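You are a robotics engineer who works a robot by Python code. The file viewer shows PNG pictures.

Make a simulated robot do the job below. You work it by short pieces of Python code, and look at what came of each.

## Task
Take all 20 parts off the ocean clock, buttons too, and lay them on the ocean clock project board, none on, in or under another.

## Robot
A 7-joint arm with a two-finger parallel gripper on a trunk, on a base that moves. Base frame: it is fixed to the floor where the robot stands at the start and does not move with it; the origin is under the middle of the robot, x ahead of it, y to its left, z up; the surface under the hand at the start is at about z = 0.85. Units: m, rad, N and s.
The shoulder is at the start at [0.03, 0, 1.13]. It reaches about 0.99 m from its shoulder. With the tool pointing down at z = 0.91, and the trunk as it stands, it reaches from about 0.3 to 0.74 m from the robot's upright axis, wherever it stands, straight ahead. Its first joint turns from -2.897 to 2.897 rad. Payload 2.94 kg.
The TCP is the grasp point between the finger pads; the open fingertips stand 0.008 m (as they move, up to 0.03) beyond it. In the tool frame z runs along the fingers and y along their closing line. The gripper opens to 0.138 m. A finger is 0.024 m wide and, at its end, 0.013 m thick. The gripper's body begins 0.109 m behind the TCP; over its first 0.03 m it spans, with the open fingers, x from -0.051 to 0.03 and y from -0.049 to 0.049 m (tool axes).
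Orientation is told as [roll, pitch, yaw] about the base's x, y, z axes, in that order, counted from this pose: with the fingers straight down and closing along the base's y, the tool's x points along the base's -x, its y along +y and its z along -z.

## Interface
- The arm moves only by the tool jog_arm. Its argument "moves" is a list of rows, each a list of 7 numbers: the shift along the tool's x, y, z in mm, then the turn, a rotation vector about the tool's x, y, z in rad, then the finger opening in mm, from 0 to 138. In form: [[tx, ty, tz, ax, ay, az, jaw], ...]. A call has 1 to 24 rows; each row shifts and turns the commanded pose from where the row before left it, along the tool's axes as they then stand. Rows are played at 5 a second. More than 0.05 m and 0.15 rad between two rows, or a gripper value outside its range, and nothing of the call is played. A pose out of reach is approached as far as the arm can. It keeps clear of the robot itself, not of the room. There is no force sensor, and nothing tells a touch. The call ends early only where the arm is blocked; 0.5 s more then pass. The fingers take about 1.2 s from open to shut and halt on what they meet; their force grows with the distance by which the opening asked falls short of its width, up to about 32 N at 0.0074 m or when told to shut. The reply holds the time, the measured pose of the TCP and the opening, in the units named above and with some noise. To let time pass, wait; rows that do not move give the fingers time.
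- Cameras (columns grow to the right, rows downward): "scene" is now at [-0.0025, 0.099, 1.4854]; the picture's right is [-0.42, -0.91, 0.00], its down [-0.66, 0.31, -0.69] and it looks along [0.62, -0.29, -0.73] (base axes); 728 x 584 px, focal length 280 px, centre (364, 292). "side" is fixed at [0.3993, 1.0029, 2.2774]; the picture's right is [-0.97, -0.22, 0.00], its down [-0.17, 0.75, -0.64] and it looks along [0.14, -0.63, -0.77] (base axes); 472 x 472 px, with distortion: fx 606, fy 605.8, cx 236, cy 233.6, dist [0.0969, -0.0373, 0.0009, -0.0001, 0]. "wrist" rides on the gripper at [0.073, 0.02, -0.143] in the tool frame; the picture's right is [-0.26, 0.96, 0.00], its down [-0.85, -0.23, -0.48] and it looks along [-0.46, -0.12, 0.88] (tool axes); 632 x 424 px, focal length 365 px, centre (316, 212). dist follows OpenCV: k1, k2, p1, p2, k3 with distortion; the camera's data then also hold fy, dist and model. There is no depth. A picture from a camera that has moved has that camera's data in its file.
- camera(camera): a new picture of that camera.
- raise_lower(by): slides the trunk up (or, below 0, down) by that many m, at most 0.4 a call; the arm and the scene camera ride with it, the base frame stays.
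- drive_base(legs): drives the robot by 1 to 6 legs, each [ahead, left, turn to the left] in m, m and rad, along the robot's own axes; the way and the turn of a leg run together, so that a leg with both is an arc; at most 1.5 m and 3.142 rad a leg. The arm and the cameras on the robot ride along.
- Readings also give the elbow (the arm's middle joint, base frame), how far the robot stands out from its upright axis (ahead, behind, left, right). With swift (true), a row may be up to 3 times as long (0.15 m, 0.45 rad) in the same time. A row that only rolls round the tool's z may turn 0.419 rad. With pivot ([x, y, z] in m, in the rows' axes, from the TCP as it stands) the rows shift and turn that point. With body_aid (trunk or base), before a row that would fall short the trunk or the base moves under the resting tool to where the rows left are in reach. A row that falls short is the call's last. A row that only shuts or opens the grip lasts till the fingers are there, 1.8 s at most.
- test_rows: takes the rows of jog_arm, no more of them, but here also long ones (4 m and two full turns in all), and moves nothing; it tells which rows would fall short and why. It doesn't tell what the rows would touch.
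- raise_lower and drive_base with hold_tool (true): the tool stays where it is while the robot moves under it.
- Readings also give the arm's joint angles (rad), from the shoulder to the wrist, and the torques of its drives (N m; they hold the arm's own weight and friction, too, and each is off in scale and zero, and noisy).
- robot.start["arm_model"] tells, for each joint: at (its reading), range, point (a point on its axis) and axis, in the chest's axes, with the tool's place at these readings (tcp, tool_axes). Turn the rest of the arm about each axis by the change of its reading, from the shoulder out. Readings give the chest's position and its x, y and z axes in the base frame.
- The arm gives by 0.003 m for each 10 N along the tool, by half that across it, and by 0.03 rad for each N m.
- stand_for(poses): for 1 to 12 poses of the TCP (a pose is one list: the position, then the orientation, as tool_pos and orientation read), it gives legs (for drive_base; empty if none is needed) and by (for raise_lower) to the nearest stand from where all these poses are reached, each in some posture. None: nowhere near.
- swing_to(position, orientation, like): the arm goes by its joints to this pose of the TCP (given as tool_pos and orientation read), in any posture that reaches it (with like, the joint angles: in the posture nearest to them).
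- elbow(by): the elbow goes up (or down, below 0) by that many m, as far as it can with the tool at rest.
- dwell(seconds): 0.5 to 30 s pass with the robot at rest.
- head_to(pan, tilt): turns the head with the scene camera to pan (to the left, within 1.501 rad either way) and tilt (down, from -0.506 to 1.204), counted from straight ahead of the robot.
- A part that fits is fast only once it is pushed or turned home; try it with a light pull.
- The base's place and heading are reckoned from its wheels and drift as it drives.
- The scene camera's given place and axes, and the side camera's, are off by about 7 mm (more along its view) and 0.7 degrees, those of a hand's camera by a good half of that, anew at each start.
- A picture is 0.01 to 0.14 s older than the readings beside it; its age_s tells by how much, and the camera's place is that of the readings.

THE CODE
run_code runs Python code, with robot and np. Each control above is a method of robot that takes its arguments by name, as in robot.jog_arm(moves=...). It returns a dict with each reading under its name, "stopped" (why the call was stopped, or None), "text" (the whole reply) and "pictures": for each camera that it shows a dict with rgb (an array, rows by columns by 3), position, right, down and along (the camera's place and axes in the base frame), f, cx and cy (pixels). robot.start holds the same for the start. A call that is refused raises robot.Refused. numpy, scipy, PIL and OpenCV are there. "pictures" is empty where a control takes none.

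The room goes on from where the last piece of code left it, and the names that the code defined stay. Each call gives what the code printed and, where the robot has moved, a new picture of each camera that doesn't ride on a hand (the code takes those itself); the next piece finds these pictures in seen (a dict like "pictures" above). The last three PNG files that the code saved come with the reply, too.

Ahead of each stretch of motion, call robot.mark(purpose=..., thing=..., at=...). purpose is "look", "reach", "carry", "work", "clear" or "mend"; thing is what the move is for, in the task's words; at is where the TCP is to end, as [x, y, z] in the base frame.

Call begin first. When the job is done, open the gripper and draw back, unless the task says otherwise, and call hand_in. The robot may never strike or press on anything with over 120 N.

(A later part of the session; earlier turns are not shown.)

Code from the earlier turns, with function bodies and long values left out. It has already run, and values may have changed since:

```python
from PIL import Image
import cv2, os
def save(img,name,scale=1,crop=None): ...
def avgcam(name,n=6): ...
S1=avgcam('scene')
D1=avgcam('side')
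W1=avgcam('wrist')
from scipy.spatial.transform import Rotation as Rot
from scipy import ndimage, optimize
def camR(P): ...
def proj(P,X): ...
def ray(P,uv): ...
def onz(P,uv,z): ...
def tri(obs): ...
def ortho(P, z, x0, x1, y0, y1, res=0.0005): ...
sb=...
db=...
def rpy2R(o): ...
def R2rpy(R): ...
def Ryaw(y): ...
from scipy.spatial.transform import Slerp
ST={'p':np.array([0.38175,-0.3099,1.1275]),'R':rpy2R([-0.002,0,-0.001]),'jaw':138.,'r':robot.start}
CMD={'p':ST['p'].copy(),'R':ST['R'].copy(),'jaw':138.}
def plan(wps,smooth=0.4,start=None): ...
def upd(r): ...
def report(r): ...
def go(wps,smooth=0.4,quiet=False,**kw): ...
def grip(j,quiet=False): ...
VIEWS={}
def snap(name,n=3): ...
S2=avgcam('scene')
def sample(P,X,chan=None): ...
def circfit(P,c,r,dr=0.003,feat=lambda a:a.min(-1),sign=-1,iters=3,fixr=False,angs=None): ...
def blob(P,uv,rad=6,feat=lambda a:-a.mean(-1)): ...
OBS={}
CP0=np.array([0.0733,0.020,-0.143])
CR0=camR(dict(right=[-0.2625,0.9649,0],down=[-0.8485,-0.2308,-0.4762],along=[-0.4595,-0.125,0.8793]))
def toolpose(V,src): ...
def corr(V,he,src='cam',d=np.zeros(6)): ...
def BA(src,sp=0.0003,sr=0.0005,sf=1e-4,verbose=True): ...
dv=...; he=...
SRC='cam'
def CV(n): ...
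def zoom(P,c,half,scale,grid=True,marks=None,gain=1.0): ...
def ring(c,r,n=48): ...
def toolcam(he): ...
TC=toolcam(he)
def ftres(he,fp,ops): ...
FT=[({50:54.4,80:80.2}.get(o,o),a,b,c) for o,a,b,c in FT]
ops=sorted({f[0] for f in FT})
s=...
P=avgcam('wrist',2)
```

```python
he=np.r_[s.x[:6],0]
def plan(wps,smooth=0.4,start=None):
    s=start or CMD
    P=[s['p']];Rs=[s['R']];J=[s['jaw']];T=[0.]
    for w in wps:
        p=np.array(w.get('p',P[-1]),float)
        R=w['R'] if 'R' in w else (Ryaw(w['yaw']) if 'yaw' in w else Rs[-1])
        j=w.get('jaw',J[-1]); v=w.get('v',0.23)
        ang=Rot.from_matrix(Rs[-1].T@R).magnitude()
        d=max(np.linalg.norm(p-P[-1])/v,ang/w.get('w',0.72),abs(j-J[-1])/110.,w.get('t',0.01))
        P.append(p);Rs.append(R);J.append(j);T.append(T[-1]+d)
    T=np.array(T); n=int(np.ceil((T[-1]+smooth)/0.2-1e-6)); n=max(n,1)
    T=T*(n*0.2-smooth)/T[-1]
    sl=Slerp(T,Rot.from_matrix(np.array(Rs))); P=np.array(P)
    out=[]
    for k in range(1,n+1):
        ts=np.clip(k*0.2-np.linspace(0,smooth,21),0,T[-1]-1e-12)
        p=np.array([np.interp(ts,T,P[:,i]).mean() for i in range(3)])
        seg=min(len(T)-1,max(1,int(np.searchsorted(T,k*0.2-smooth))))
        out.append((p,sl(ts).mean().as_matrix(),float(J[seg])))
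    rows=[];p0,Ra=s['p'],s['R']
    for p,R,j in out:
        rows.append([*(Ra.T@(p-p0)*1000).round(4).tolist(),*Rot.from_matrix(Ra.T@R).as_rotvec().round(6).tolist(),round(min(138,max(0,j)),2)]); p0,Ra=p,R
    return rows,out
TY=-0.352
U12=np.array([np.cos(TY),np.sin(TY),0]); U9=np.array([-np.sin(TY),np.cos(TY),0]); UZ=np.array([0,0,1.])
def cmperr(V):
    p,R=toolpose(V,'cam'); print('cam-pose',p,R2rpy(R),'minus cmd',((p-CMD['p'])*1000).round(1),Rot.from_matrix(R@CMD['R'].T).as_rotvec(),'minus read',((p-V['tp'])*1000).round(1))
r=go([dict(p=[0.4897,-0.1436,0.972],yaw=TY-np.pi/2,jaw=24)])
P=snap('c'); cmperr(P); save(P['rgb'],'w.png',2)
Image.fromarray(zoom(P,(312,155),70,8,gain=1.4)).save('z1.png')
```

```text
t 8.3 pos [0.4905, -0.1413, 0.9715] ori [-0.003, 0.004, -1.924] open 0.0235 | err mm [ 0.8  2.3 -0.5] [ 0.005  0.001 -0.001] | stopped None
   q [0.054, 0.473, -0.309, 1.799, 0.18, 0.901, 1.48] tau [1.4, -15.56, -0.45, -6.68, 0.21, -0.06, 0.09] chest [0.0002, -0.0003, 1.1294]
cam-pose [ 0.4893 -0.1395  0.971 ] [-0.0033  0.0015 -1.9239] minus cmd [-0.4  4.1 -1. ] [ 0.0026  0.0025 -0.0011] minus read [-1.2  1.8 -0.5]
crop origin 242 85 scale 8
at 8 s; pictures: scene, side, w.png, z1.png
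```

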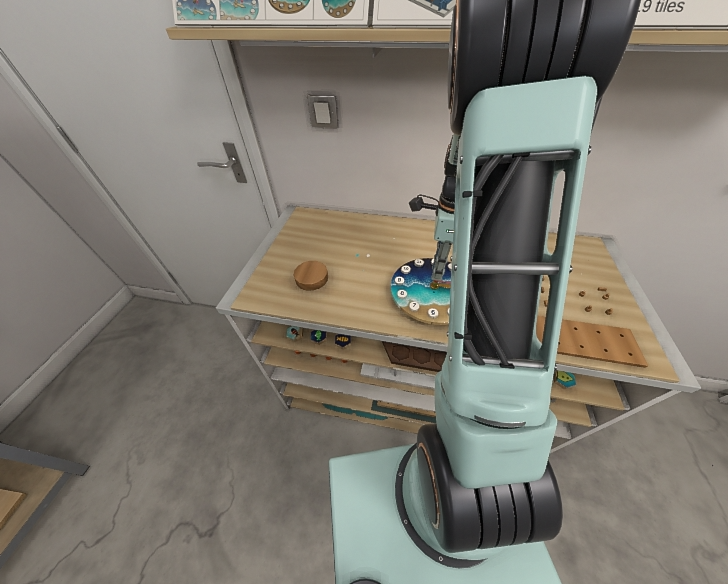

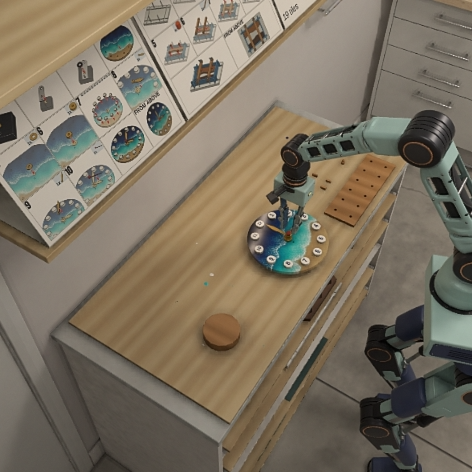

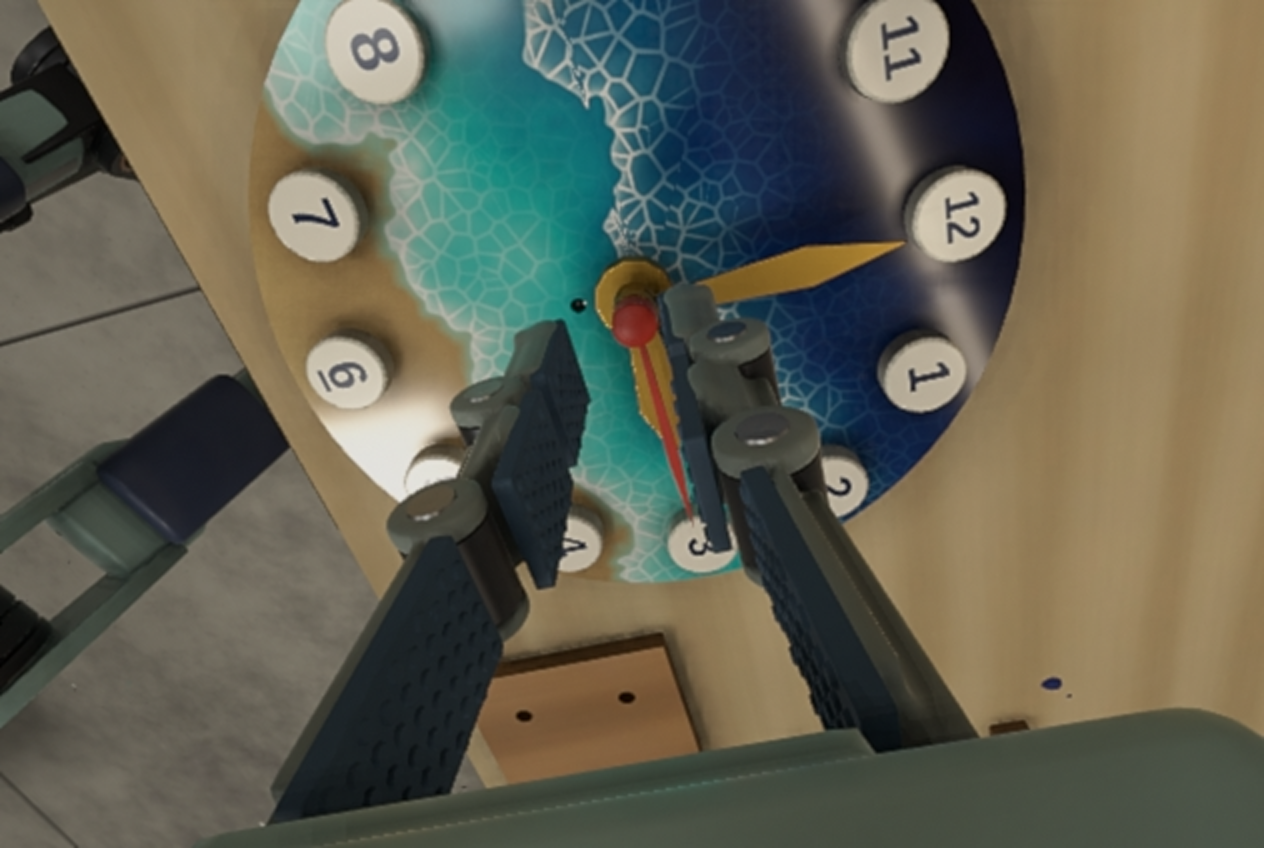

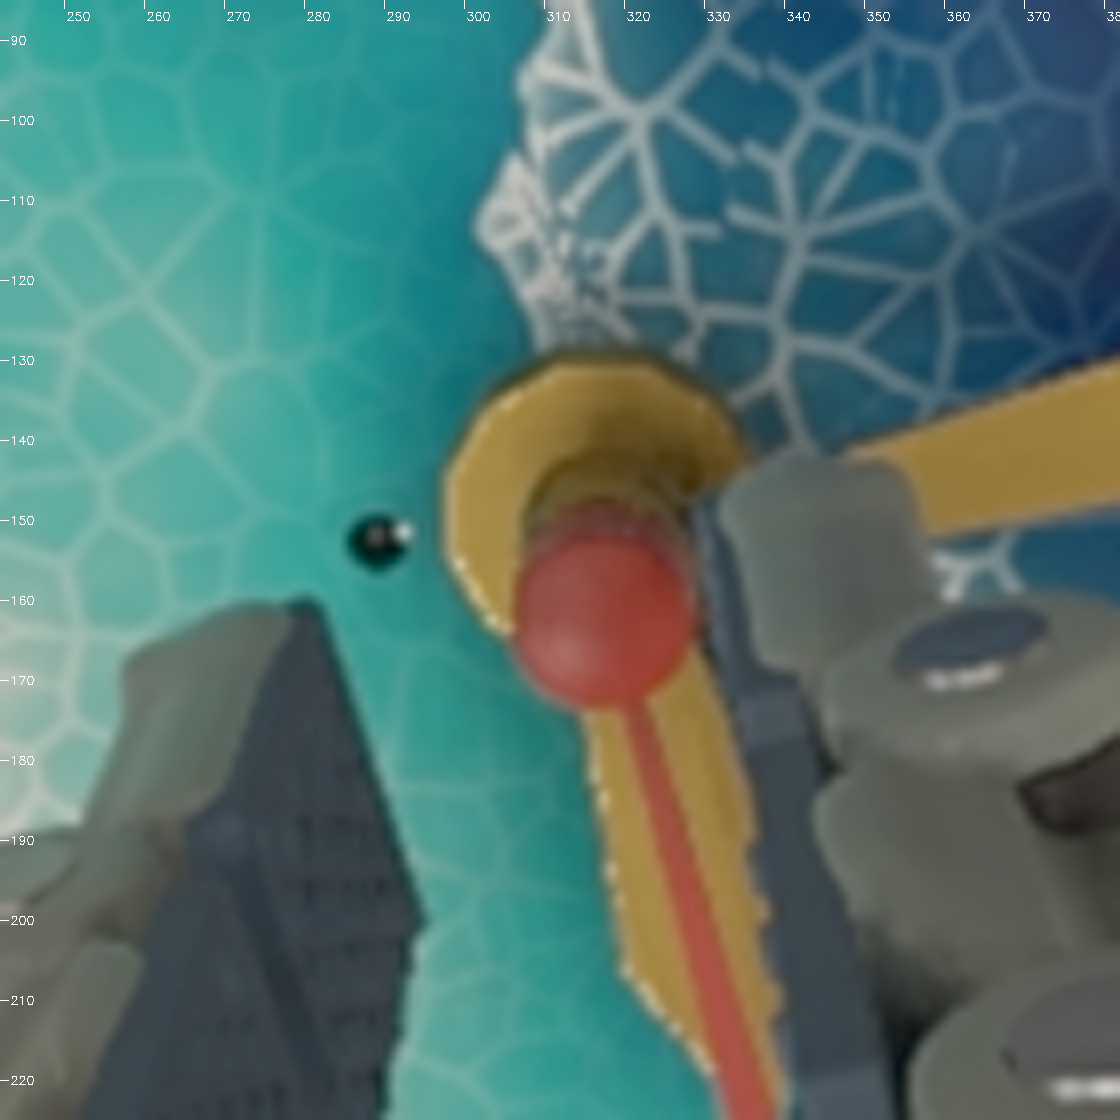

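```python
def addbuttons(n,ks,Bpos,minq=0.6):
    Q=CV(n)
    for k in ks:
        c=np.array(Bpos[k]); uv=proj(Q,c)[0]
        if not(8<uv[0]<624 and 8<uv[1]<416): continue
        f=circfit(Q,c,0.0129,dr=0.004)
        if f is None: continue
        if f[2]>=minq and abs(f[1]-0.0129)<0.0005: OBS[n,('b',k)]=proj(Q,f[0])[0]
        print(n,k,((f[0]-c)*1000).round(1),round(f[1],5),round(f[2],2))
C0=np.array([0.4897,-0.1433,0.900])
BP={k:C0+0.097*(np.cos(k*np.pi/6)*U12-np.sin(k*np.pi/6)*U9) for k in range(1,13)}
addbuttons('c',[6,7,8,11,12,1],BP)
OBS['c',('blue',)]=blob(VIEWS['c'],(526,342),5,lambda a:-a[...,0])
OBS['c',('h',0,0)]=blob(VIEWS['c'],(262,358),6); OBS['c',('h',0,1)]=blob(VIEWS['c'],(313.5,348.5),6)
OBS['c',('pin',)]=np.array([289.2,152.6])
FT+=[(23.5,-1,1,(281.6,160.0)),(23.5,-1,-1,(295.0,200.0))]
def BA(sp=0.0003,sr=0.0005,verbose=True,src='cam',ring_=True):
    names=sorted({n for n,k in OBS}); keys=[k for k in dict.fromkeys(k for n,k in OBS) if sum(1 for n,kk in OBS if kk==k)>1]
    X0=np.array([tri([(VIEWS[n],uv) for (n,kk),uv in OBS.items() if kk==k])[0] for k in keys])
    per={n:[(keys.index(k),uv) for (nn,k),uv in OBS.items() if nn==n and k in keys] for n in names}
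    ops=sorted({f[0] for f in FT}); nf=2+len(ops); o1=7+nf; o2=o1+6*len(names)
    def f(x,parts=False):
        he=x[:7]; fp=x[7:o1]; d=x[o1:o2].reshape(-1,6); X=x[o2:].reshape(-1,3); out=[]
        for i,n in enumerate(names):
            if per[n]: out.append((proj(corr(VIEWS[n],he,src,d[i]),X[[a for a,b in per[n]]])-np.array([b for a,b in per[n]])).ravel()/0.2)
        if parts: return out
        bz=X[[i for i,k in enumerate(keys) if k[0]=='b'],2]; hz=X[[i for i,k in enumerate(keys) if k[0]=='h'],2]
        return np.concatenate(out+[ftres(he,fp,ops)/0.5,[fp[1]/0.001,(fp[-1]-0.008)/0.0005],he[:3]/0.003,he[3:6]/0.006,he[6:]/1e-4,d[:,:3].ravel()/sp,d[:,3:].ravel()/sr,(bz-bz.mean())/0.0002,(hz-hz.mean())/0.0002])
    s=optimize.least_squares(f,np.r_[he,0.0116,0.0005,[0.025]*len(ops),np.zeros(6*len(names)),X0.ravel()],x_scale=0.001,loss='soft_l1',f_scale=2)
    h=s.x[:7]; d=s.x[o1:o2].reshape(-1,6); X=dict(zip(keys,s.x[o2:].reshape(-1,3)))
    if verbose:
        print(src,'cost',s.cost,'he',h,'sd',np.sqrt(np.diag(np.linalg.inv(s.jac.T@s.jac)))[:7]); print('rms px',[float(round(0.2*np.sqrt((o**2).mean()),2)) for o in f(s.x,True)]); print('fingers',ops,s.x[7:o1])
        for n,dd in zip(names,d): print('  ',n,(dd*1000).round(2))
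    return h,dict(zip(names,d)),X
BA(src='read')
he,dv,X=BA()
for k in X: print(k,X[k])
red=lambda a:a[...,0]-a[...,1]
for z in (0.914,0.916,0.918,0.920,0.922):
    print(z,[ (lambda f:(f[0][:2],round(f[1],4),round(f[2],2)))(circfit(CV(n),onz(CV(n),uv,z)[0],0.007,dr=0.002,feat=lambda a:(a[...,0]-a[...,1])/(a.sum(-1)+1))) for n,uv in [('a',(386,81)),('b',(314,106.5)),('c',(317.5,162.5))]])
Image.fromarray(np.hstack([zoom(VIEWS['b'],(395,125),35,10),zoom(VIEWS['c'],(425,130),35,10)])).save('z1.png')
Image.fromarray(np.hstack([zoom(VIEWS['a'],(330,115),35,7),zoom(VIEWS['b'],(297,175),35,7),zoom(VIEWS['c'],(335,230),35,7)])).save('z2.png')
```

```text
c 6 [1.4 1.3 0. ] 0.01248 0.89
c 7 [1.2 0.8 0. ] 0.01283 0.97
c 8 [0.7 0.4 0. ] 0.01242 0.74
c 11 [0.9 1.6 0. ] 0.01295 0.71
c 12 [1.1 1.8 0. ] 0.01295 0.96
c 1 [0.8 1.8 0. ] 0.01299 0.85
read cost 38.348663032309936 he [-0.0041  0.002   0.      0.0044  0.0031  0.0075 -0.    ] sd [0.0003 0.0002 0.0007 0.001  0.001  0.0013 0.0001]
rms px [0.15, 0.11, 0.12, 0.12]
fingers [23.5, 54.4, 80.2, 137.9] [0.0116 0.0004 0.0289 0.0288 0.0264 0.008 ]
   a [-0.15 -0.53  0.27 -0.69  0.28  0.91]
   b [-0.04 -0.18 -0.39  0.41 -0.17 -0.89]
   c [ 0.08  0.27 -0.17 -0.08  0.08 -0.29]
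   start [ 0.11  0.38  0.27  0.36 -0.08  0.33]
cam cost 41.49302890179595 he [-0.0041  0.0023 -0.0005  0.0029  0.0048  0.0067  0.    ] sd [0.0003 0.0002 0.0007 0.001  0.001  0.0013 0.0001]
rms px [0.15, 0.1, 0.11, 0.11]
fingers [23.5, 54.4, 80.2, 137.9] [0.0116 0.0006 0.0293 0.0292 0.0267 0.008 ]
   a [-0.91 -0.06 -0.09 -0.01  0.26  0.44]
   b [ 0.52  0.83 -0.8   0.19 -0.09  0.38]
   c [-0.17 -0.6   0.29 -0.09  0.1  -0.48]
   start [ 0.31 -0.    0.37  0.08 -0.24 -0.44]
('b', 12) [ 0.5818 -0.1763  0.8993]
('b', 1) [ 0.5525 -0.2174  0.8995]
('b', 2) [ 0.5071 -0.2387  0.8994]
('b', 3) [ 0.4569 -0.2342  0.8994]
('b', 4) [ 0.4156 -0.205   0.8993]
('b', 5) [ 0.3945 -0.1594  0.8993]
('b', 6) [ 0.399  -0.1093  0.8993]
('b', 7) [ 0.4279 -0.0684  0.8993]
('b', 8) [ 0.4735 -0.0476  0.8995]
('h', 0, 1) [ 0.3668 -0.3111  0.8701]
('h', 1, 1) [ 0.3488 -0.3599  0.8702]
('h', 2, 1) [ 0.3309 -0.4088  0.8702]
('h', 3, 1) [ 0.3129 -0.4577  0.8702]
('h', 4, 1) [ 0.2949 -0.5068  0.8702]
('h', 5, 1) [ 0.2769 -0.5558  0.8702]
('h', 0, 0) [ 0.3178 -0.2931  0.8701]
('h', 1, 0) [ 0.2998 -0.342   0.8702]
('h', 2, 0) [ 0.2818 -0.3908  0.8702]
('b', 11) [ 0.5863 -0.1261  0.8994]
('blue',) [ 0.5368 -0.4305  0.8601]
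('white',) [ 0.7576 -0.0894  0.8588]
('pin',) [ 0.4732 -0.136   0.8917]
0.914 [(array([ 0.4912, -0.143 ]), np.float64(0.0068), np.float64(0.74)), (array([ 0.4902, -0.144 ]), np.float64(0.0071), np.float64(0.78)), (array([ 0.4888, -0.1449]), np.float64(0.0068), np.float64(0.83))]
0.916 [(array([ 0.4907, -0.143 ]), np.float64(0.0068), np.float64(0.72)), (array([ 0.4903, -0.1435]), np.float64(0.007), np.float64(0.78)), (array([ 0.4892, -0.1442]), np.float64(0.0068), np.float64(0.79))]
0.918 [(array([ 0.4903, -0.1429]), np.float64(0.0067), np.float64(0.72)), (array([ 0.4903, -0.1431]), np.float64(0.007), np.float64(0.78)), (array([ 0.4897, -0.1436]), np.float64(0.0067), np.float64(0.83))]
0.92 [(array([ 0.4898, -0.1428]), np.float64(0.0067), np.float64(0.72)), (array([ 0.4904, -0.1427]), np.float64(0.0069), np.float64(0.81)), (array([ 0.4902, -0.143 ]), np.float64(0.0066), np.float64(0.83))]
0.922 [(array([ 0.4893, -0.1428]), np.float64(0.0067), np.float64(0.72)), (array([ 0.4904, -0.1422]), np.float64(0.0068), np.float64(0.78)), (array([ 0.4906, -0.1424]), np.float64(0.0066), np.float64(0.81))]
crop origin 360 90 scale 10
crop origin 390 95 scale 10
crop origin 295 80 scale 7
crop origin 262 140 scale 7
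crop origin 300 195 scale 7
at 8 s; pictures: z1.png, z2.png
```

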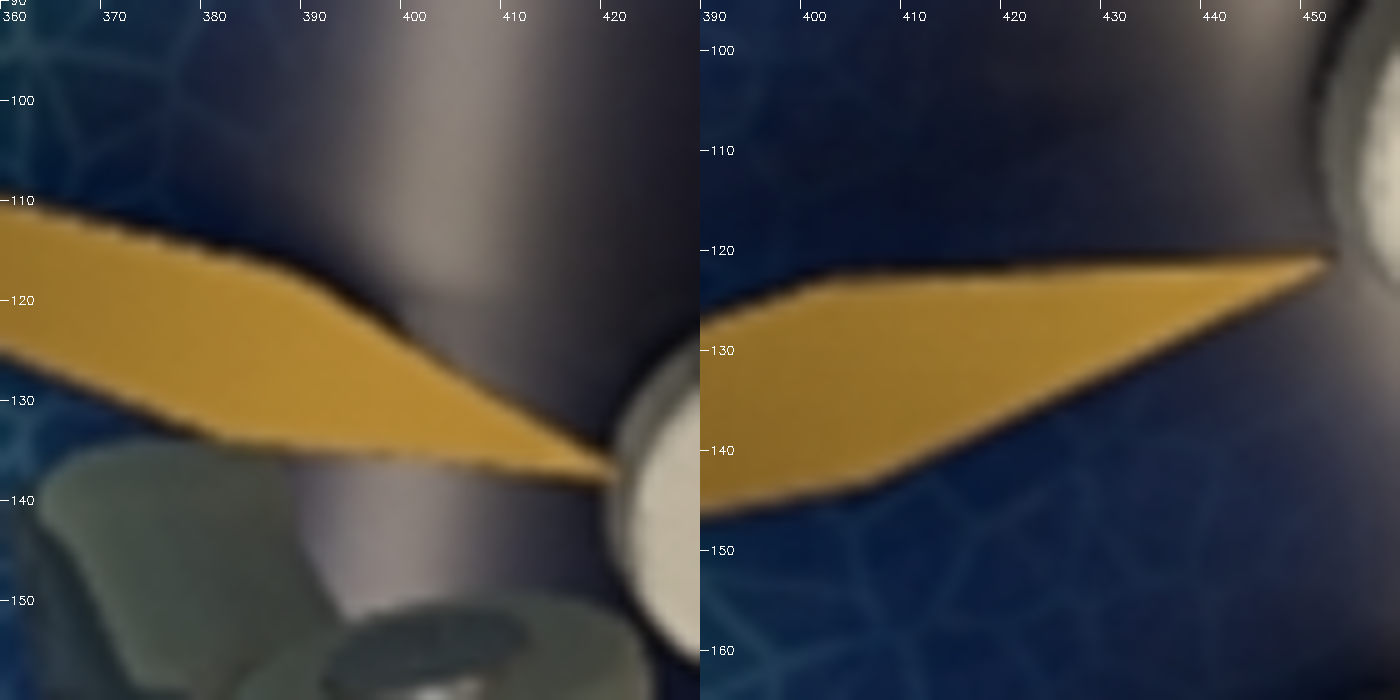

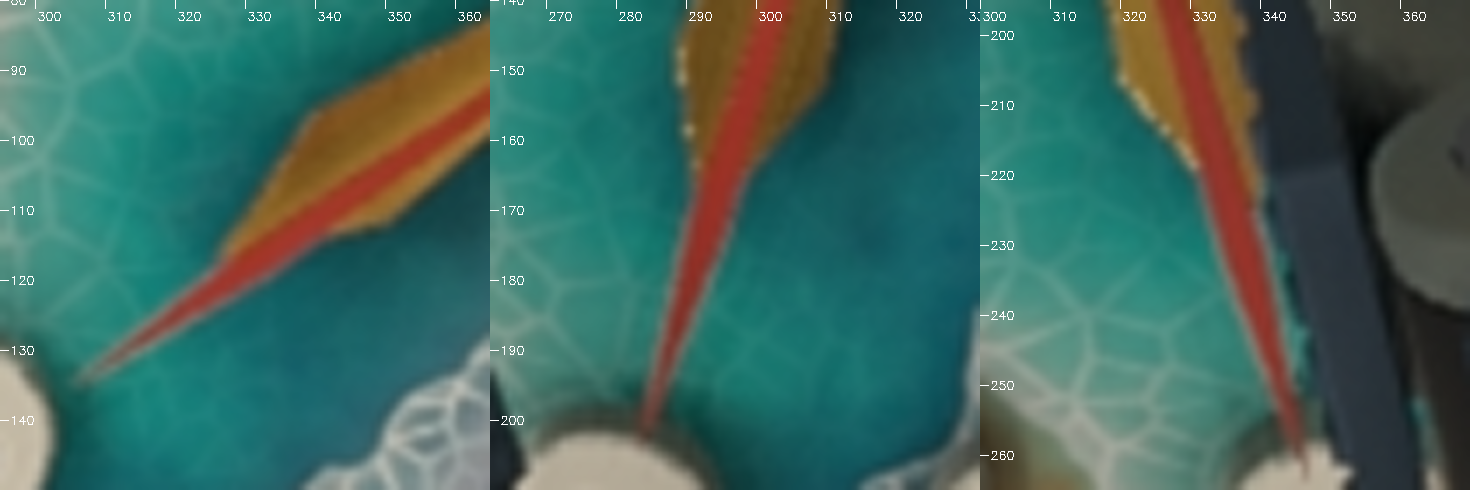

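```python
C0=np.mean([X['b',k]+X['b',k+6] for k in (1,2,5,6)],0)/2; print(C0)
def T(**o):
    p,e=tri([(CV(n),np.array(uv,float)) for n,uv in o.items()]); return p,'along12 %.4f along9 %.4f'%((p-C0)@U12,(p-C0)@U9),e
print('min tip',T(b=(423,137.5),c=(453.5,121),start=(473.5,225)))
print('min k1',T(b=(388.8,116.5),c=(402,122.8)))
print('min k2',T(b=(382,134.3),c=(407.5,143.5)))
print('hour k1',T(a=(339.5,96),b=(288.5,149),c=(319.5,206.5)))
print('hour k2',T(a=(350.5,112),b=(310.5,152.5)))
print('sec tip',T(a=(305,135.3),b=(283.7,203.5),c=(346.7,263),start=(424,155.5)))
gold=lambda a:(a[...,0]-a[...,2])/(a.sum(-1)+1)
for z in (0.896,0.899,0.902,0.905):
    print(z,[ (lambda f:((f[0][:2]-C0[:2])*1000,float(round(f[1],4)),float(round(f[2],2))))(circfit(CV(n),[C0[0],C0[1],z],0.012,dr=0.003,feat=gold)) for n in 'abc'])
Q=CV('c')
mk=[(proj(Q,ring([C0[0],C0[1],z],r)),col,True) for z,r,col in [(0.919,0.0065,(255,255,255)),(0.912,0.0065,(0,255,255)),(0.905,0.0065,(255,0,255)),(0.899,0.012,(0,255,0))]]
Image.fromarray(np.hstack([zoom(Q,(317,150),28,13,gain=1.5),zoom(Q,(317,150),28,13,gain=1.5,marks=mk)])).save('z1.png')
print(Q['P'],R2rpy(Q['R']),CMD['p'])
S3=avgcam('scene'); 
Image.fromarray(np.hstack([zoom(S1,(537,492),20,16,gain=1.2),zoom(S2,(436,283),20,16,gain=1.2)])).save('z2.png')
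```

```text
[ 0.4903 -0.1429  0.8994]
min tip (array([ 0.5649, -0.1696,  0.9097]), 'along12 0.0792 along9 0.0006', [array([-0.6, -0.1]), array([-0.2, -0.3]), array([-0.1,  0.5])])
min k1 (array([ 0.5408, -0.1541,  0.9096]), 'along12 0.0513 along9 0.0068', [array([0.1, 0.1]), array([-0.1, -0.1])])
min k2 (array([ 0.5374, -0.1676,  0.9064]), 'along12 0.0527 along9 -0.0069', [array([0.3, 0.5]), array([-0.6, -0.3])])
hour k1 (array([ 0.47  , -0.1749,  0.903 ]), 'along12 -0.0080 along9 -0.0371', [array([-0.2,  0.6]), array([-0.2, -1.9]), array([0.6, 1.1])])
hour k2 (array([ 0.4858, -0.1799,  0.9021]), 'along12 0.0085 along9 -0.0362', [array([0. , 0.2]), array([-0.1, -0.2])])
sec tip (array([ 0.4639, -0.2152,  0.9144]), 'along12 0.0001 along9 -0.0770', [array([ 0.8, -0.5]), array([-0.3,  0.3]), array([0.1, 0.3]), array([-0.4,  0. ])])
0.896 [(array([0.2752, 0.0854]), 0.0129, 0.76), (array([-0.0206, -0.323 ]), 0.013, 0.74), (array([-0.3858, -0.3071]), 0.0129, 0.62)]
0.899 [(array([-0.3716,  0.141 ]), 0.0128, 0.76), (array([0.053 , 0.2756]), 0.0128, 0.74), (array([0.2268, 0.496 ]), 0.0127, 0.61)]
0.902 [(array([-1.0199,  0.2127]), 0.0127, 0.76), (array([0.106 , 0.8833]), 0.0127, 0.74), (array([0.8333, 1.3257]), 0.0125, 0.62)]
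0.905 [(array([-1.6718,  0.2741]), 0.0125, 0.76), (array([0.1734, 1.4807]), 0.0125, 0.75), (array([1.4431, 2.1396]), 0.0123, 0.62)]
crop origin 289 122 scale 13
crop origin 289 122 scale 13
[ 0.4892 -0.1401  0.9712] [-0.0033  0.0014 -1.9243] [ 0.4897 -0.1436  0.972 ]
crop origin 517 472 scale 16
crop origin 416 263 scale 16
at 8 s; pictures: z1.png, z2.png
```

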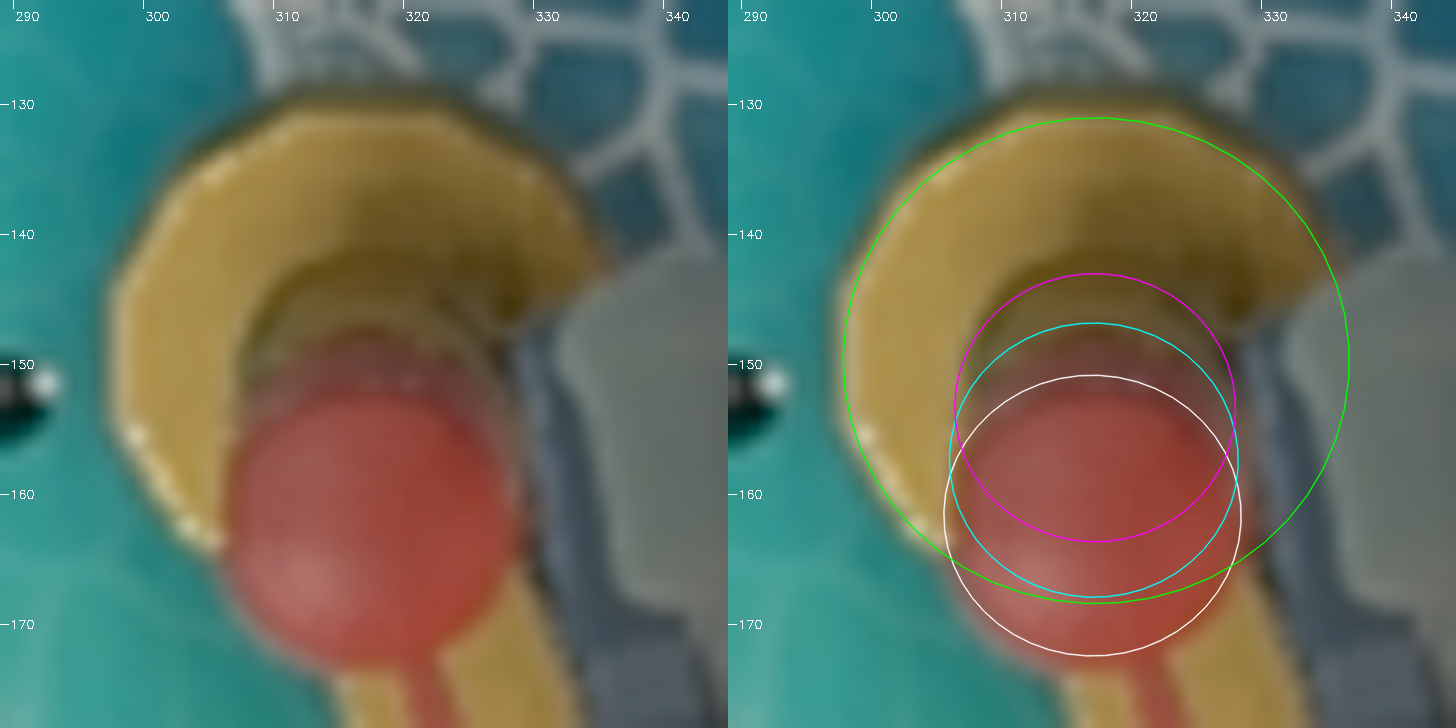

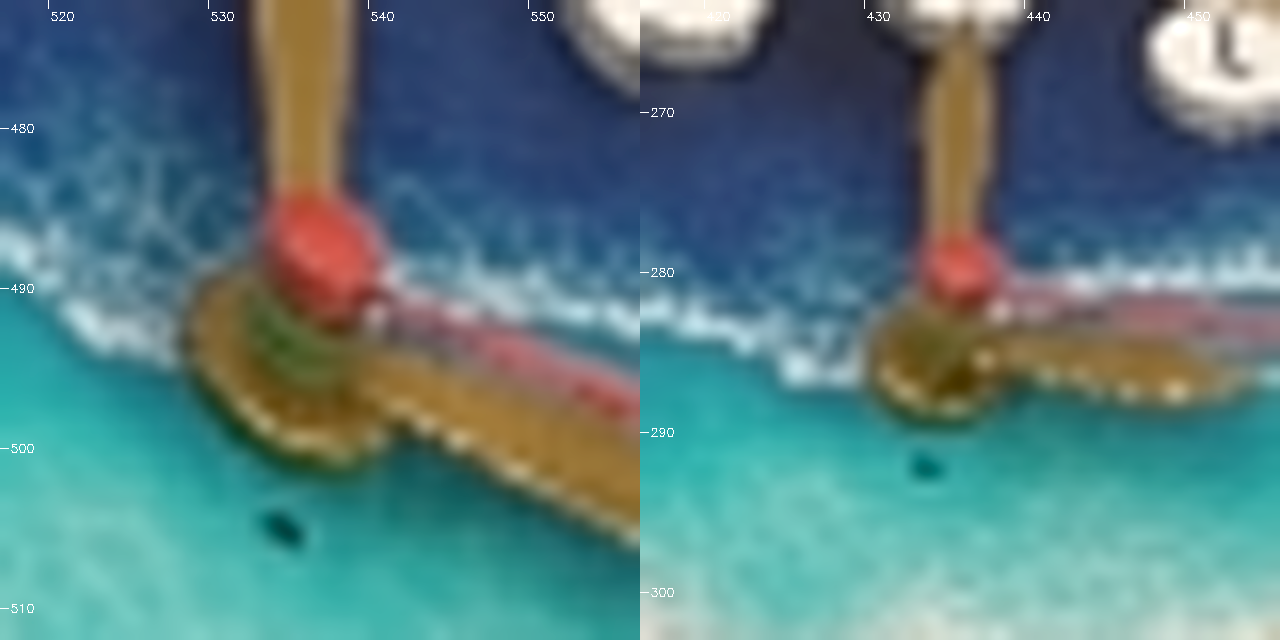

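```python
ringfit=optimize.least_squares(lambda x:np.concatenate([X['b',k][:2]-(x[:2]+x[2]*np.array([np.cos(x[3]-k*np.pi/6),np.sin(x[3]-k*np.pi/6)])) for k in range(1,13) if ('b',k) in X]),[0.49,-0.143,0.097,TY]); print(ringfit.x,np.abs(ringfit.fun).max())
C0[:2]=ringfit.x[:2]; RB=ringfit.x[2]; TY=ringfit.x[3]
U12=np.array([np.cos(TY),np.sin(TY),0]); U9=np.array([-np.sin(TY),np.cos(TY),0])
BP={k:C0+RB*(np.cos(k*np.pi/6)*U12-np.sin(k*np.pi/6)*U9) for k in range(1,13)}
ON=set(range(1,13))
def posefit(n,pts,uvs,sig=0.25):
    V=VIEWS[n]; pts=np.array(pts); uvs=np.array(uvs)
    f=lambda d:np.r_[((proj(corr(V,he,'cam',d),pts)-uvs)/sig).ravel(),d[:3]/0.001,d[3:]/0.001]
    s=optimize.least_squares(f,np.zeros(6),x_scale=0.001,loss='soft_l1'); dv[n]=s.x
    Q=CV(n); print(n,'N',len(pts),'med px %.2f'%(np.median(np.abs(s.fun[:-6]))*sig),'d',(s.x*1000).round(1),'P',Q['P'],'rpy',R2rpy(Q['R']),'-cmd',((Q['P']-CMD['p'])*1000).round(1),'-read',((Q['P']-V['tp'])*1000).round(1))
    return Q
def locate(n):
    Q=CV(n); pts=[];uvs=[]
    for k in ON:
        uv=proj(Q,BP[k])[0]
        if not(8<uv[0]<624 and 8<uv[1]<416): continue
        f=circfit(Q,BP[k],0.0129,dr=0.004)
        if f is None or f[2]<0.65 or abs(f[1]-0.0129)>0.0005: continue
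        pts.append(BP[k]); uvs.append(proj(Q,f[0])[0])
    return posefit(n,pts,uvs) if pts else Q
def tipz(o): return float(np.interp(o,[0,13,23.5,40,54.4,80.2,137.9],[0.0275,0.0286,0.0292,0.0296,0.0292,0.0267,0.008]))
def tip(Q,o): return Q['P']+Q['R'][:,2]*tipz(o)
Q=locate('c')
goal=np.array([C0[0],C0[1],0.9137])
d=goal-tip(Q,13); print(d)
robot.mark(purpose='reach',thing='second hand',at=(goal+[0,0,0.0286]).tolist())
p=CMD['p']+d
go([dict(p=p+[0,0,0.014],v=0.06),dict(p=p,v=0.04)])
P=snap('d'); cmperr(P); Q=locate('d'); print('tip-goal',(tip(Q,13)-goal)*1000)
save(P['rgb'],'w.png',2)
Image.fromarray(zoom(P,(305,180),50,10,gain=1.4)).save('z1.png')
```

```text
[ 0.4903 -0.1429  0.0972 -0.3512] 0.0004827850341719911
c N 7 med px 0.24 d [-0.3 -0.6  0.2  0.1 -0.  -0.2] P [ 0.4891 -0.1401  0.9711] rpy [-0.0033  0.0016 -1.924 ] -cmd [-0.6  3.5 -0.9] -read [-1.4  1.2 -0.4]
[ 0.0013 -0.0029 -0.0288]
t 9.8 pos [0.4909, -0.1438, 0.9432] ori [-0.003, 0.004, -1.923] open 0.0235 | err mm [-0.1  2.7  0. ] [ 0.005  0.001 -0.   ] | stopped None
   q [0.07, 0.522, -0.298, 1.815, 0.201, 0.838, 1.457] tau [1.37, -15.98, -0.44, -5.77, 0.16, -0.11, 0.09] chest [0.0002, -0.0003, 1.1294]
cam-pose [ 0.4901 -0.1438  0.9435] [-0.0021  0.0018 -1.9228] minus cmd [-0.9  2.7  0.3] [ 0.0024  0.0013 -0.    ] minus read [-0.8  0.   0.3]
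d N 5 med px 0.09 d [-0.   0.6 -0.6 -0.   0.1 -0.2] P [ 0.49   -0.1431  0.9429] rpy [-0.0022  0.0017 -1.923 ] -cmd [-1.   3.3 -0.3] -read [-0.9  0.7 -0.3]
tip-goal [-0.3143 -0.1754  0.5781]
crop origin 255 130 scale 10
at 10 s; pictures: scene, side, w.png, z1.png
```

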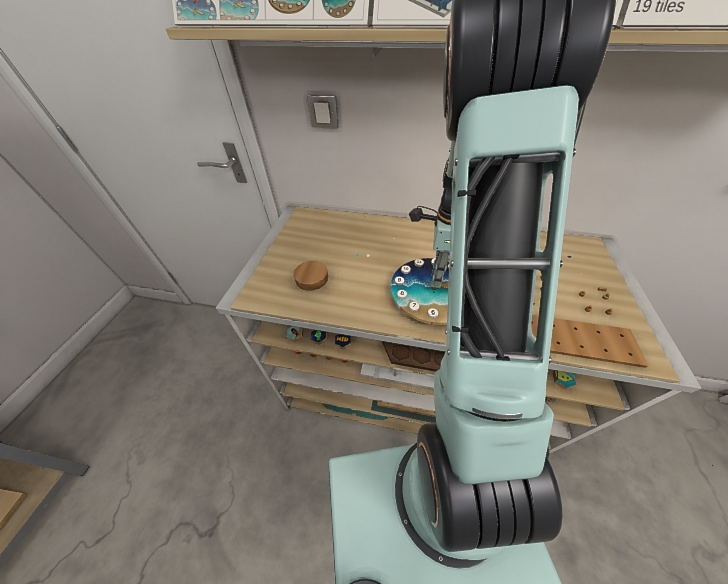

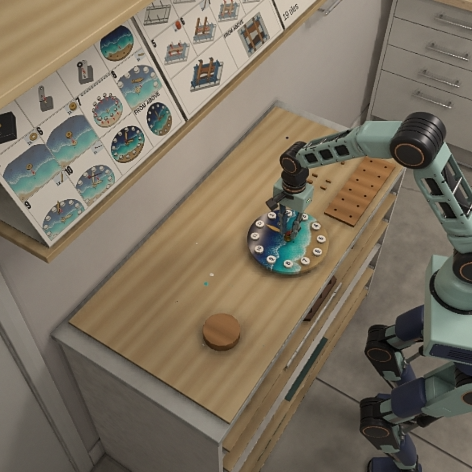

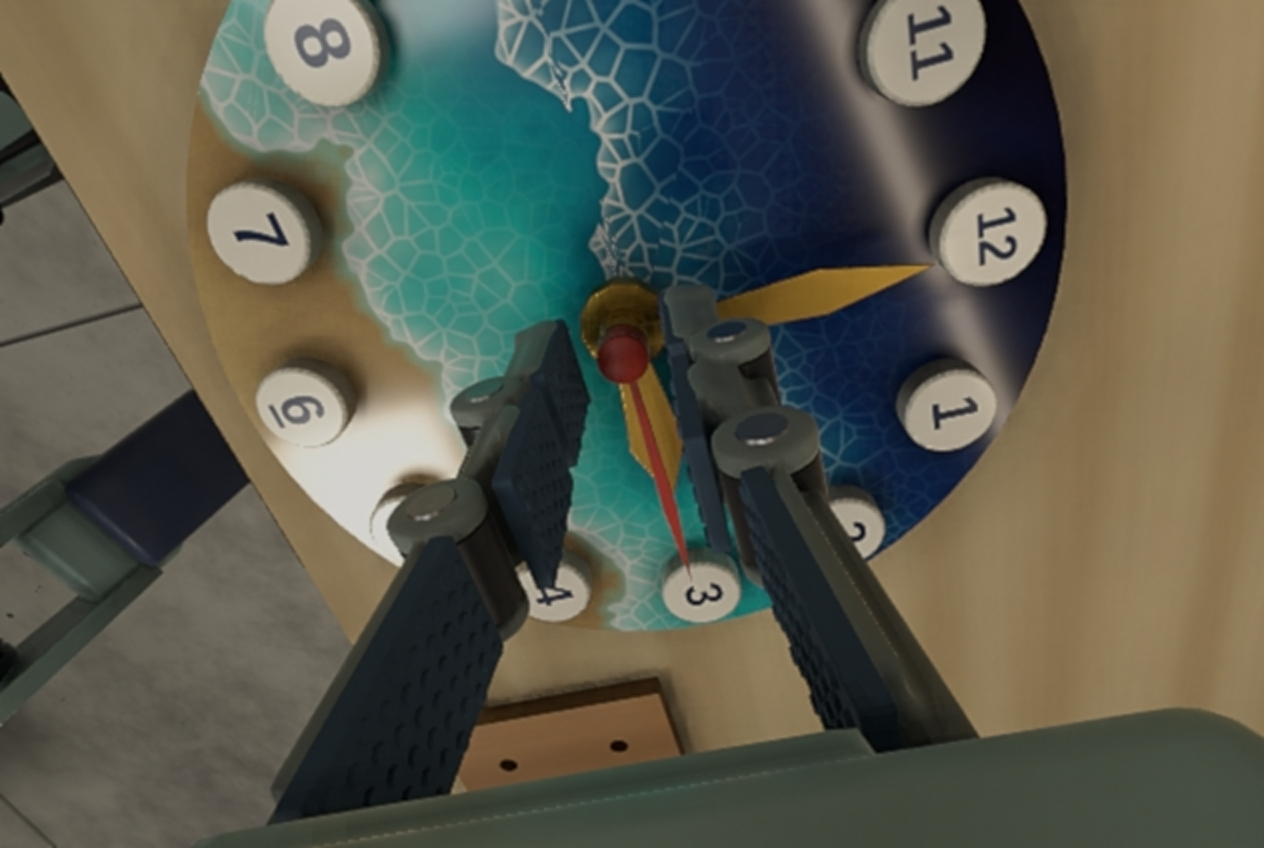

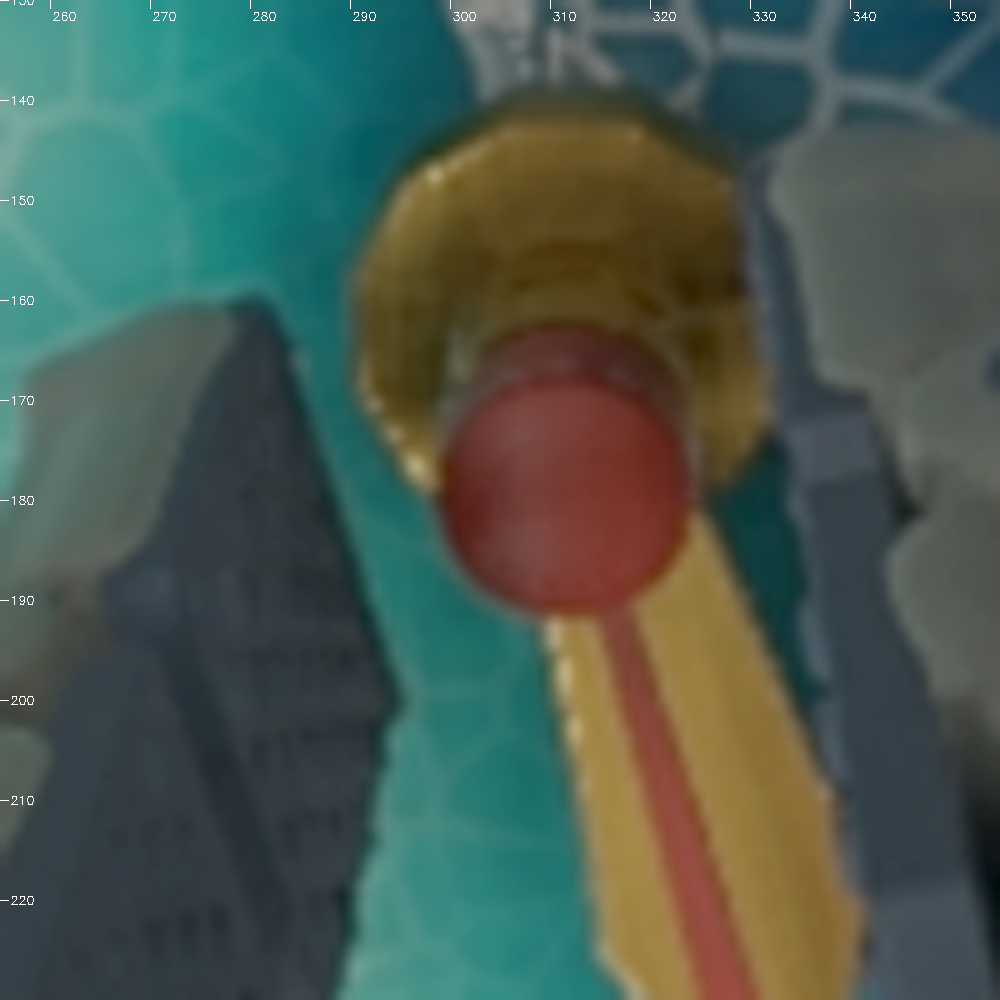

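```python
robot.mark(purpose='work',thing='second hand',at=(CMD['p']+[0,0,0.02]).tolist())
grip(0)
P=snap('e'); Q=locate('e')
z1=zoom(P,(305,180),50,7,gain=1.4)
if 0.009<ST['r']['opening']<0.016:
    go([dict(p=CMD['p']+[0,0,0.02],v=0.025)])
    P=snap('f'); Q=locate('f'); save(P['rgb'],'w.png',2)
Image.fromarray(np.hstack([z1,zoom(P,(305,180),50,7,gain=1.4)])).save('z1.png')
```

```text
t 10.6 pos [0.4909, -0.1438, 0.943] ori [-0.003, 0.004, -1.923] open 0.0134 | err mm [-0.1  2.7 -0.2] [ 0.005  0.001 -0.   ] | stopped None
   q [0.07, 0.524, -0.298, 1.813, 0.202, 0.838, 1.457] tau [1.21, -16.18, -0.3, -6.18, 0.16, 0.03, 0.09] chest [0.0002, -0.0003, 1.1294]
e N 6 med px 0.22 d [ 0.1  0.5 -0.7  0.1  0.1  0.1] P [ 0.4902 -0.1432  0.9426] rpy [-0.0028  0.0019 -1.9227] -cmd [-0.8  3.2 -0.6] -read [-0.7  0.6 -0.4]
crop origin 255 130 scale 7
t 12.3 pos [0.4918, -0.1449, 0.9646] ori [-0.003, 0.004, -1.923] open 0.0134 | err mm [0.8 1.6 1.4] [ 0.005  0.001 -0.   ] | stopped None
   q [0.063, 0.49, -0.309, 1.796, 0.188, 0.887, 1.466] tau [1.36, -16.34, -0.5, -5.93, 0.15, -0.08, 0.11] chest [0.0001, -0.0003, 1.1294]
f N 5 med px 0.21 d [-0.   1.4 -0.4  0.2  0.2  0.5] P [ 0.4907 -0.1437  0.9637] rpy [-0.0027  0.0016 -1.923 ] -cmd [-0.3  2.8  0.6] -read [-1.1  1.2 -0.9]
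crop origin 255 130 scale 7
at 12 s; pictures: scene, side, w.png, z1.png
```

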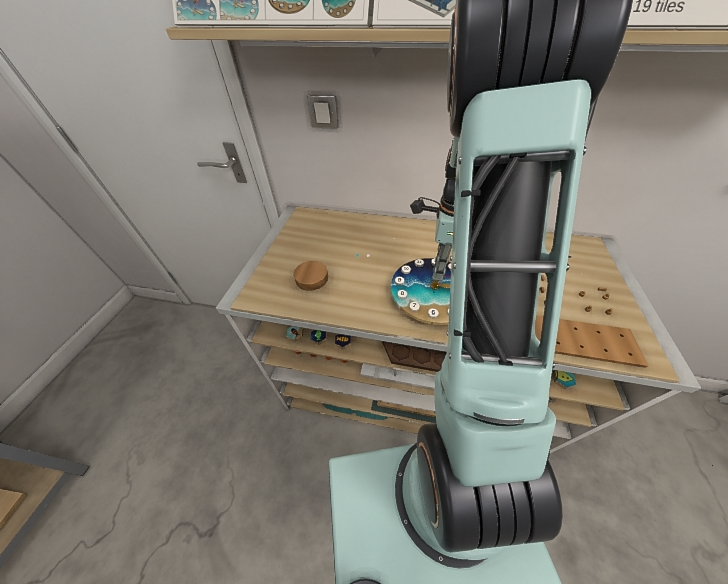

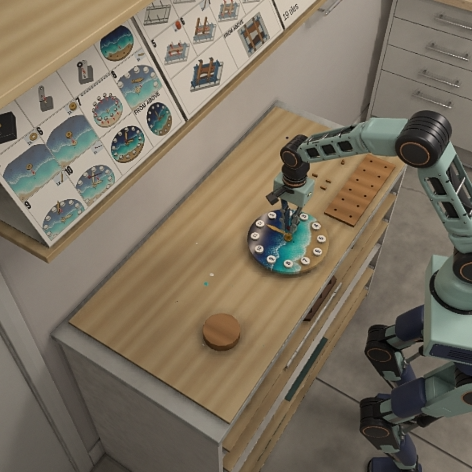

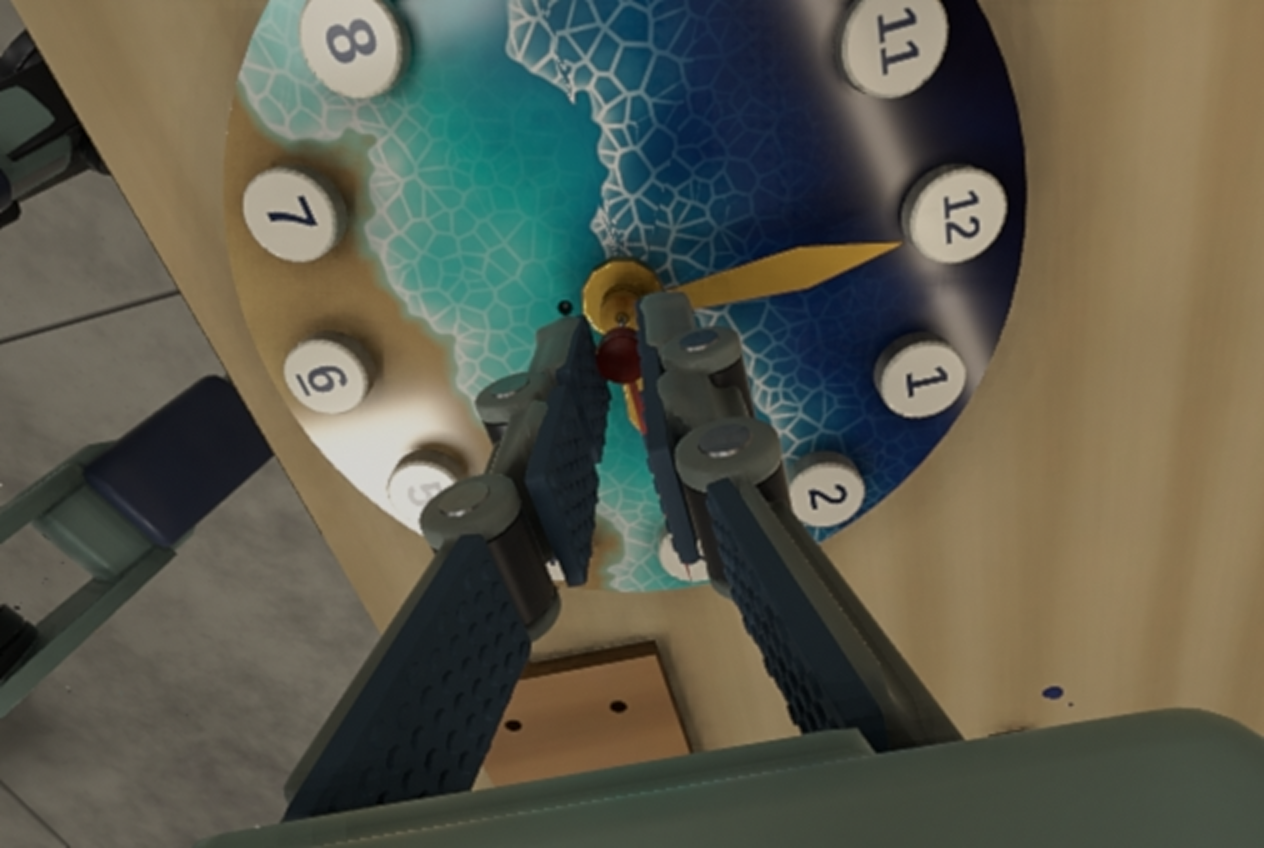

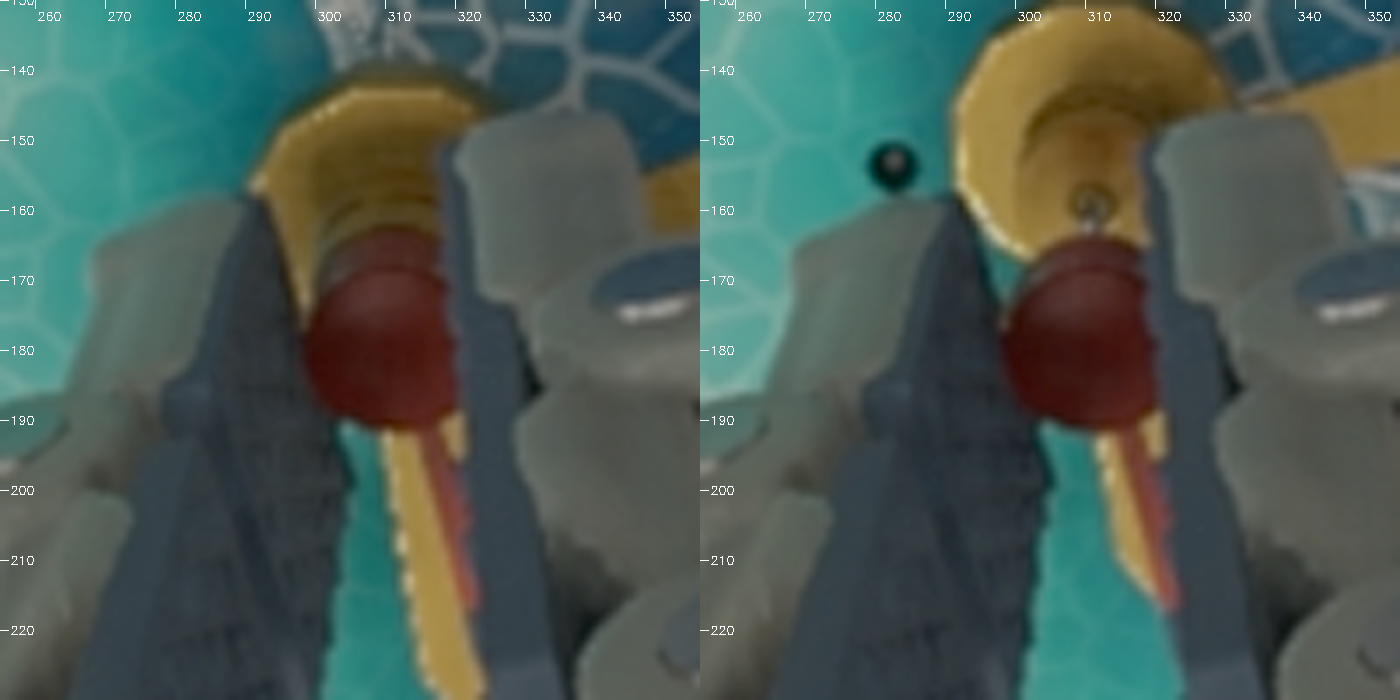

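```python
ZB=0.860
def uvz(u,v,z): return np.array([C0[0],C0[1],0])+u*U12+v*U9+z*UZ
def touv(p): p=np.array(p); return np.array([(p-C0)@U12,(p-C0)@U9,p[2]])
def tortho(P,z,u0,u1,v0,v1,res=0.001,grid=0.05):
    us=np.arange(u1,u0,-res); vs=np.arange(v1,v0,-res); V,U=np.meshgrid(vs,us)
    Xw=np.array([C0[0],C0[1],z])+U.ravel()[:,None]*U12+V.ravel()[:,None]*U9
    uv=proj(P,Xw).astype(np.float32)-0.5
    uv[(Xw-P['position'])@np.array(P['along'])<0.01]=-10
    a=cv2.remap(P['rgb'],uv[:,0].reshape(U.shape),uv[:,1].reshape(U.shape),cv2.INTER_CUBIC)
    if grid:
        for u in np.arange(np.ceil(u0/grid)*grid,u1,grid):
            y=int(round((u1-u)/res)); cv2.line(a,(0,y),(10,y),(255,255,255)); cv2.putText(a,'%.2f'%u,(12,y+4),0,0.4,(255,255,255))
            for v in np.arange(np.ceil(v0/grid)*grid,v1,grid): cv2.circle(a,(int(round((v1-v)/res)),y),1,(255,0,0),-1)
        for v in np.arange(np.ceil(v0/grid)*grid,v1,grid):
            x=int(round((v1-v)/res)); cv2.line(a,(x,0),(x,10),(255,255,255)); cv2.putText(a,'%.2f'%v,(x-15,22),0,0.4,(255,255,255))
    return a
# register the fixed-side and head cameras on known points
def regcam(P,pts,uvs):
    def mk(x):
        Rc=camR(P)@Rot.from_rotvec(x[3:]).as_matrix(); Q=dict(P); Q.update(position=P['position']+x[:3],right=Rc[0],down=Rc[1],along=Rc[2]); return Q
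    s=optimize.least_squares(lambda x:np.r_[((proj(mk(x),pts)-uvs)/0.3).ravel(),x[:3]/0.007,x[3:]/0.012],np.zeros(6),x_scale=0.001); print(s.x,np.abs(s.fun[:-6]).max()*0.3); return mk(s.x)
pts=[BP[k] for k in range(1,13)]
hd={(0,1):(777,498),(1,1):(815,446),(2,1):(851,397),(3,1):(887,349),(4,1):(921,302),(5,1):(955,257),(0,0):(852,531),(1,0):(889,480),(2,0):(926,430)}
Dc=regcam(D1,np.array(pts+[X[('h',)+k] for k in hd]+[X['blue',]]),np.array([np.array(db[k])/5+[180,110] for k in range(1,13)]+[np.array(v)/5+[180,110] for v in hd.values()]+[np.array([539,334])/5+[180,110]]))
S1c=regcam(S1,np.array(pts+[X['blue',],X['white',]]),np.array([np.array(sb[k])/9+[465,440] for k in range(1,13)]+[(665,504.5),(479.3,413.7)]))
Image.fromarray(tortho(Dc,ZB,-0.22,0.36,-0.62,0.62,0.0008)).save('o1.png')
Image.fromarray(tortho(CV('start'),ZB,-0.2,0.34,-0.58,0.15,0.0006)).save('o2.png')
Image.fromarray(tortho(S1c,ZB,-0.22,0.36,-0.62,0.62,0.0008)).save('o3.png')
for k in X:
    if k[0]=='h': print(k,touv(X[k]))
```

```text
[ 0.001  -0.0001 -0.0029  0.001  -0.008   0.0038] 0.3899194865991831
[ 0.0034 -0.0041 -0.0083 -0.0153 -0.0048 -0.0088] 0.3503932259533827
('h', 0, 1) [-0.0581 -0.2004  0.8701]
('h', 1, 1) [-0.0582 -0.2525  0.8702]
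('h', 2, 1) [-0.0582 -0.3046  0.8702]
('h', 3, 1) [-0.0583 -0.3567  0.8702]
('h', 4, 1) [-0.0583 -0.4089  0.8702]
('h', 5, 1) [-0.0583 -0.4611  0.8702]
('h', 0, 0) [-0.1103 -0.2004  0.8701]
('h', 1, 0) [-0.1103 -0.2525  0.8702]
('h', 2, 0) [-0.1104 -0.3045  0.8702]
at 12 s; pictures: o1.png, o2.png, o3.png
```

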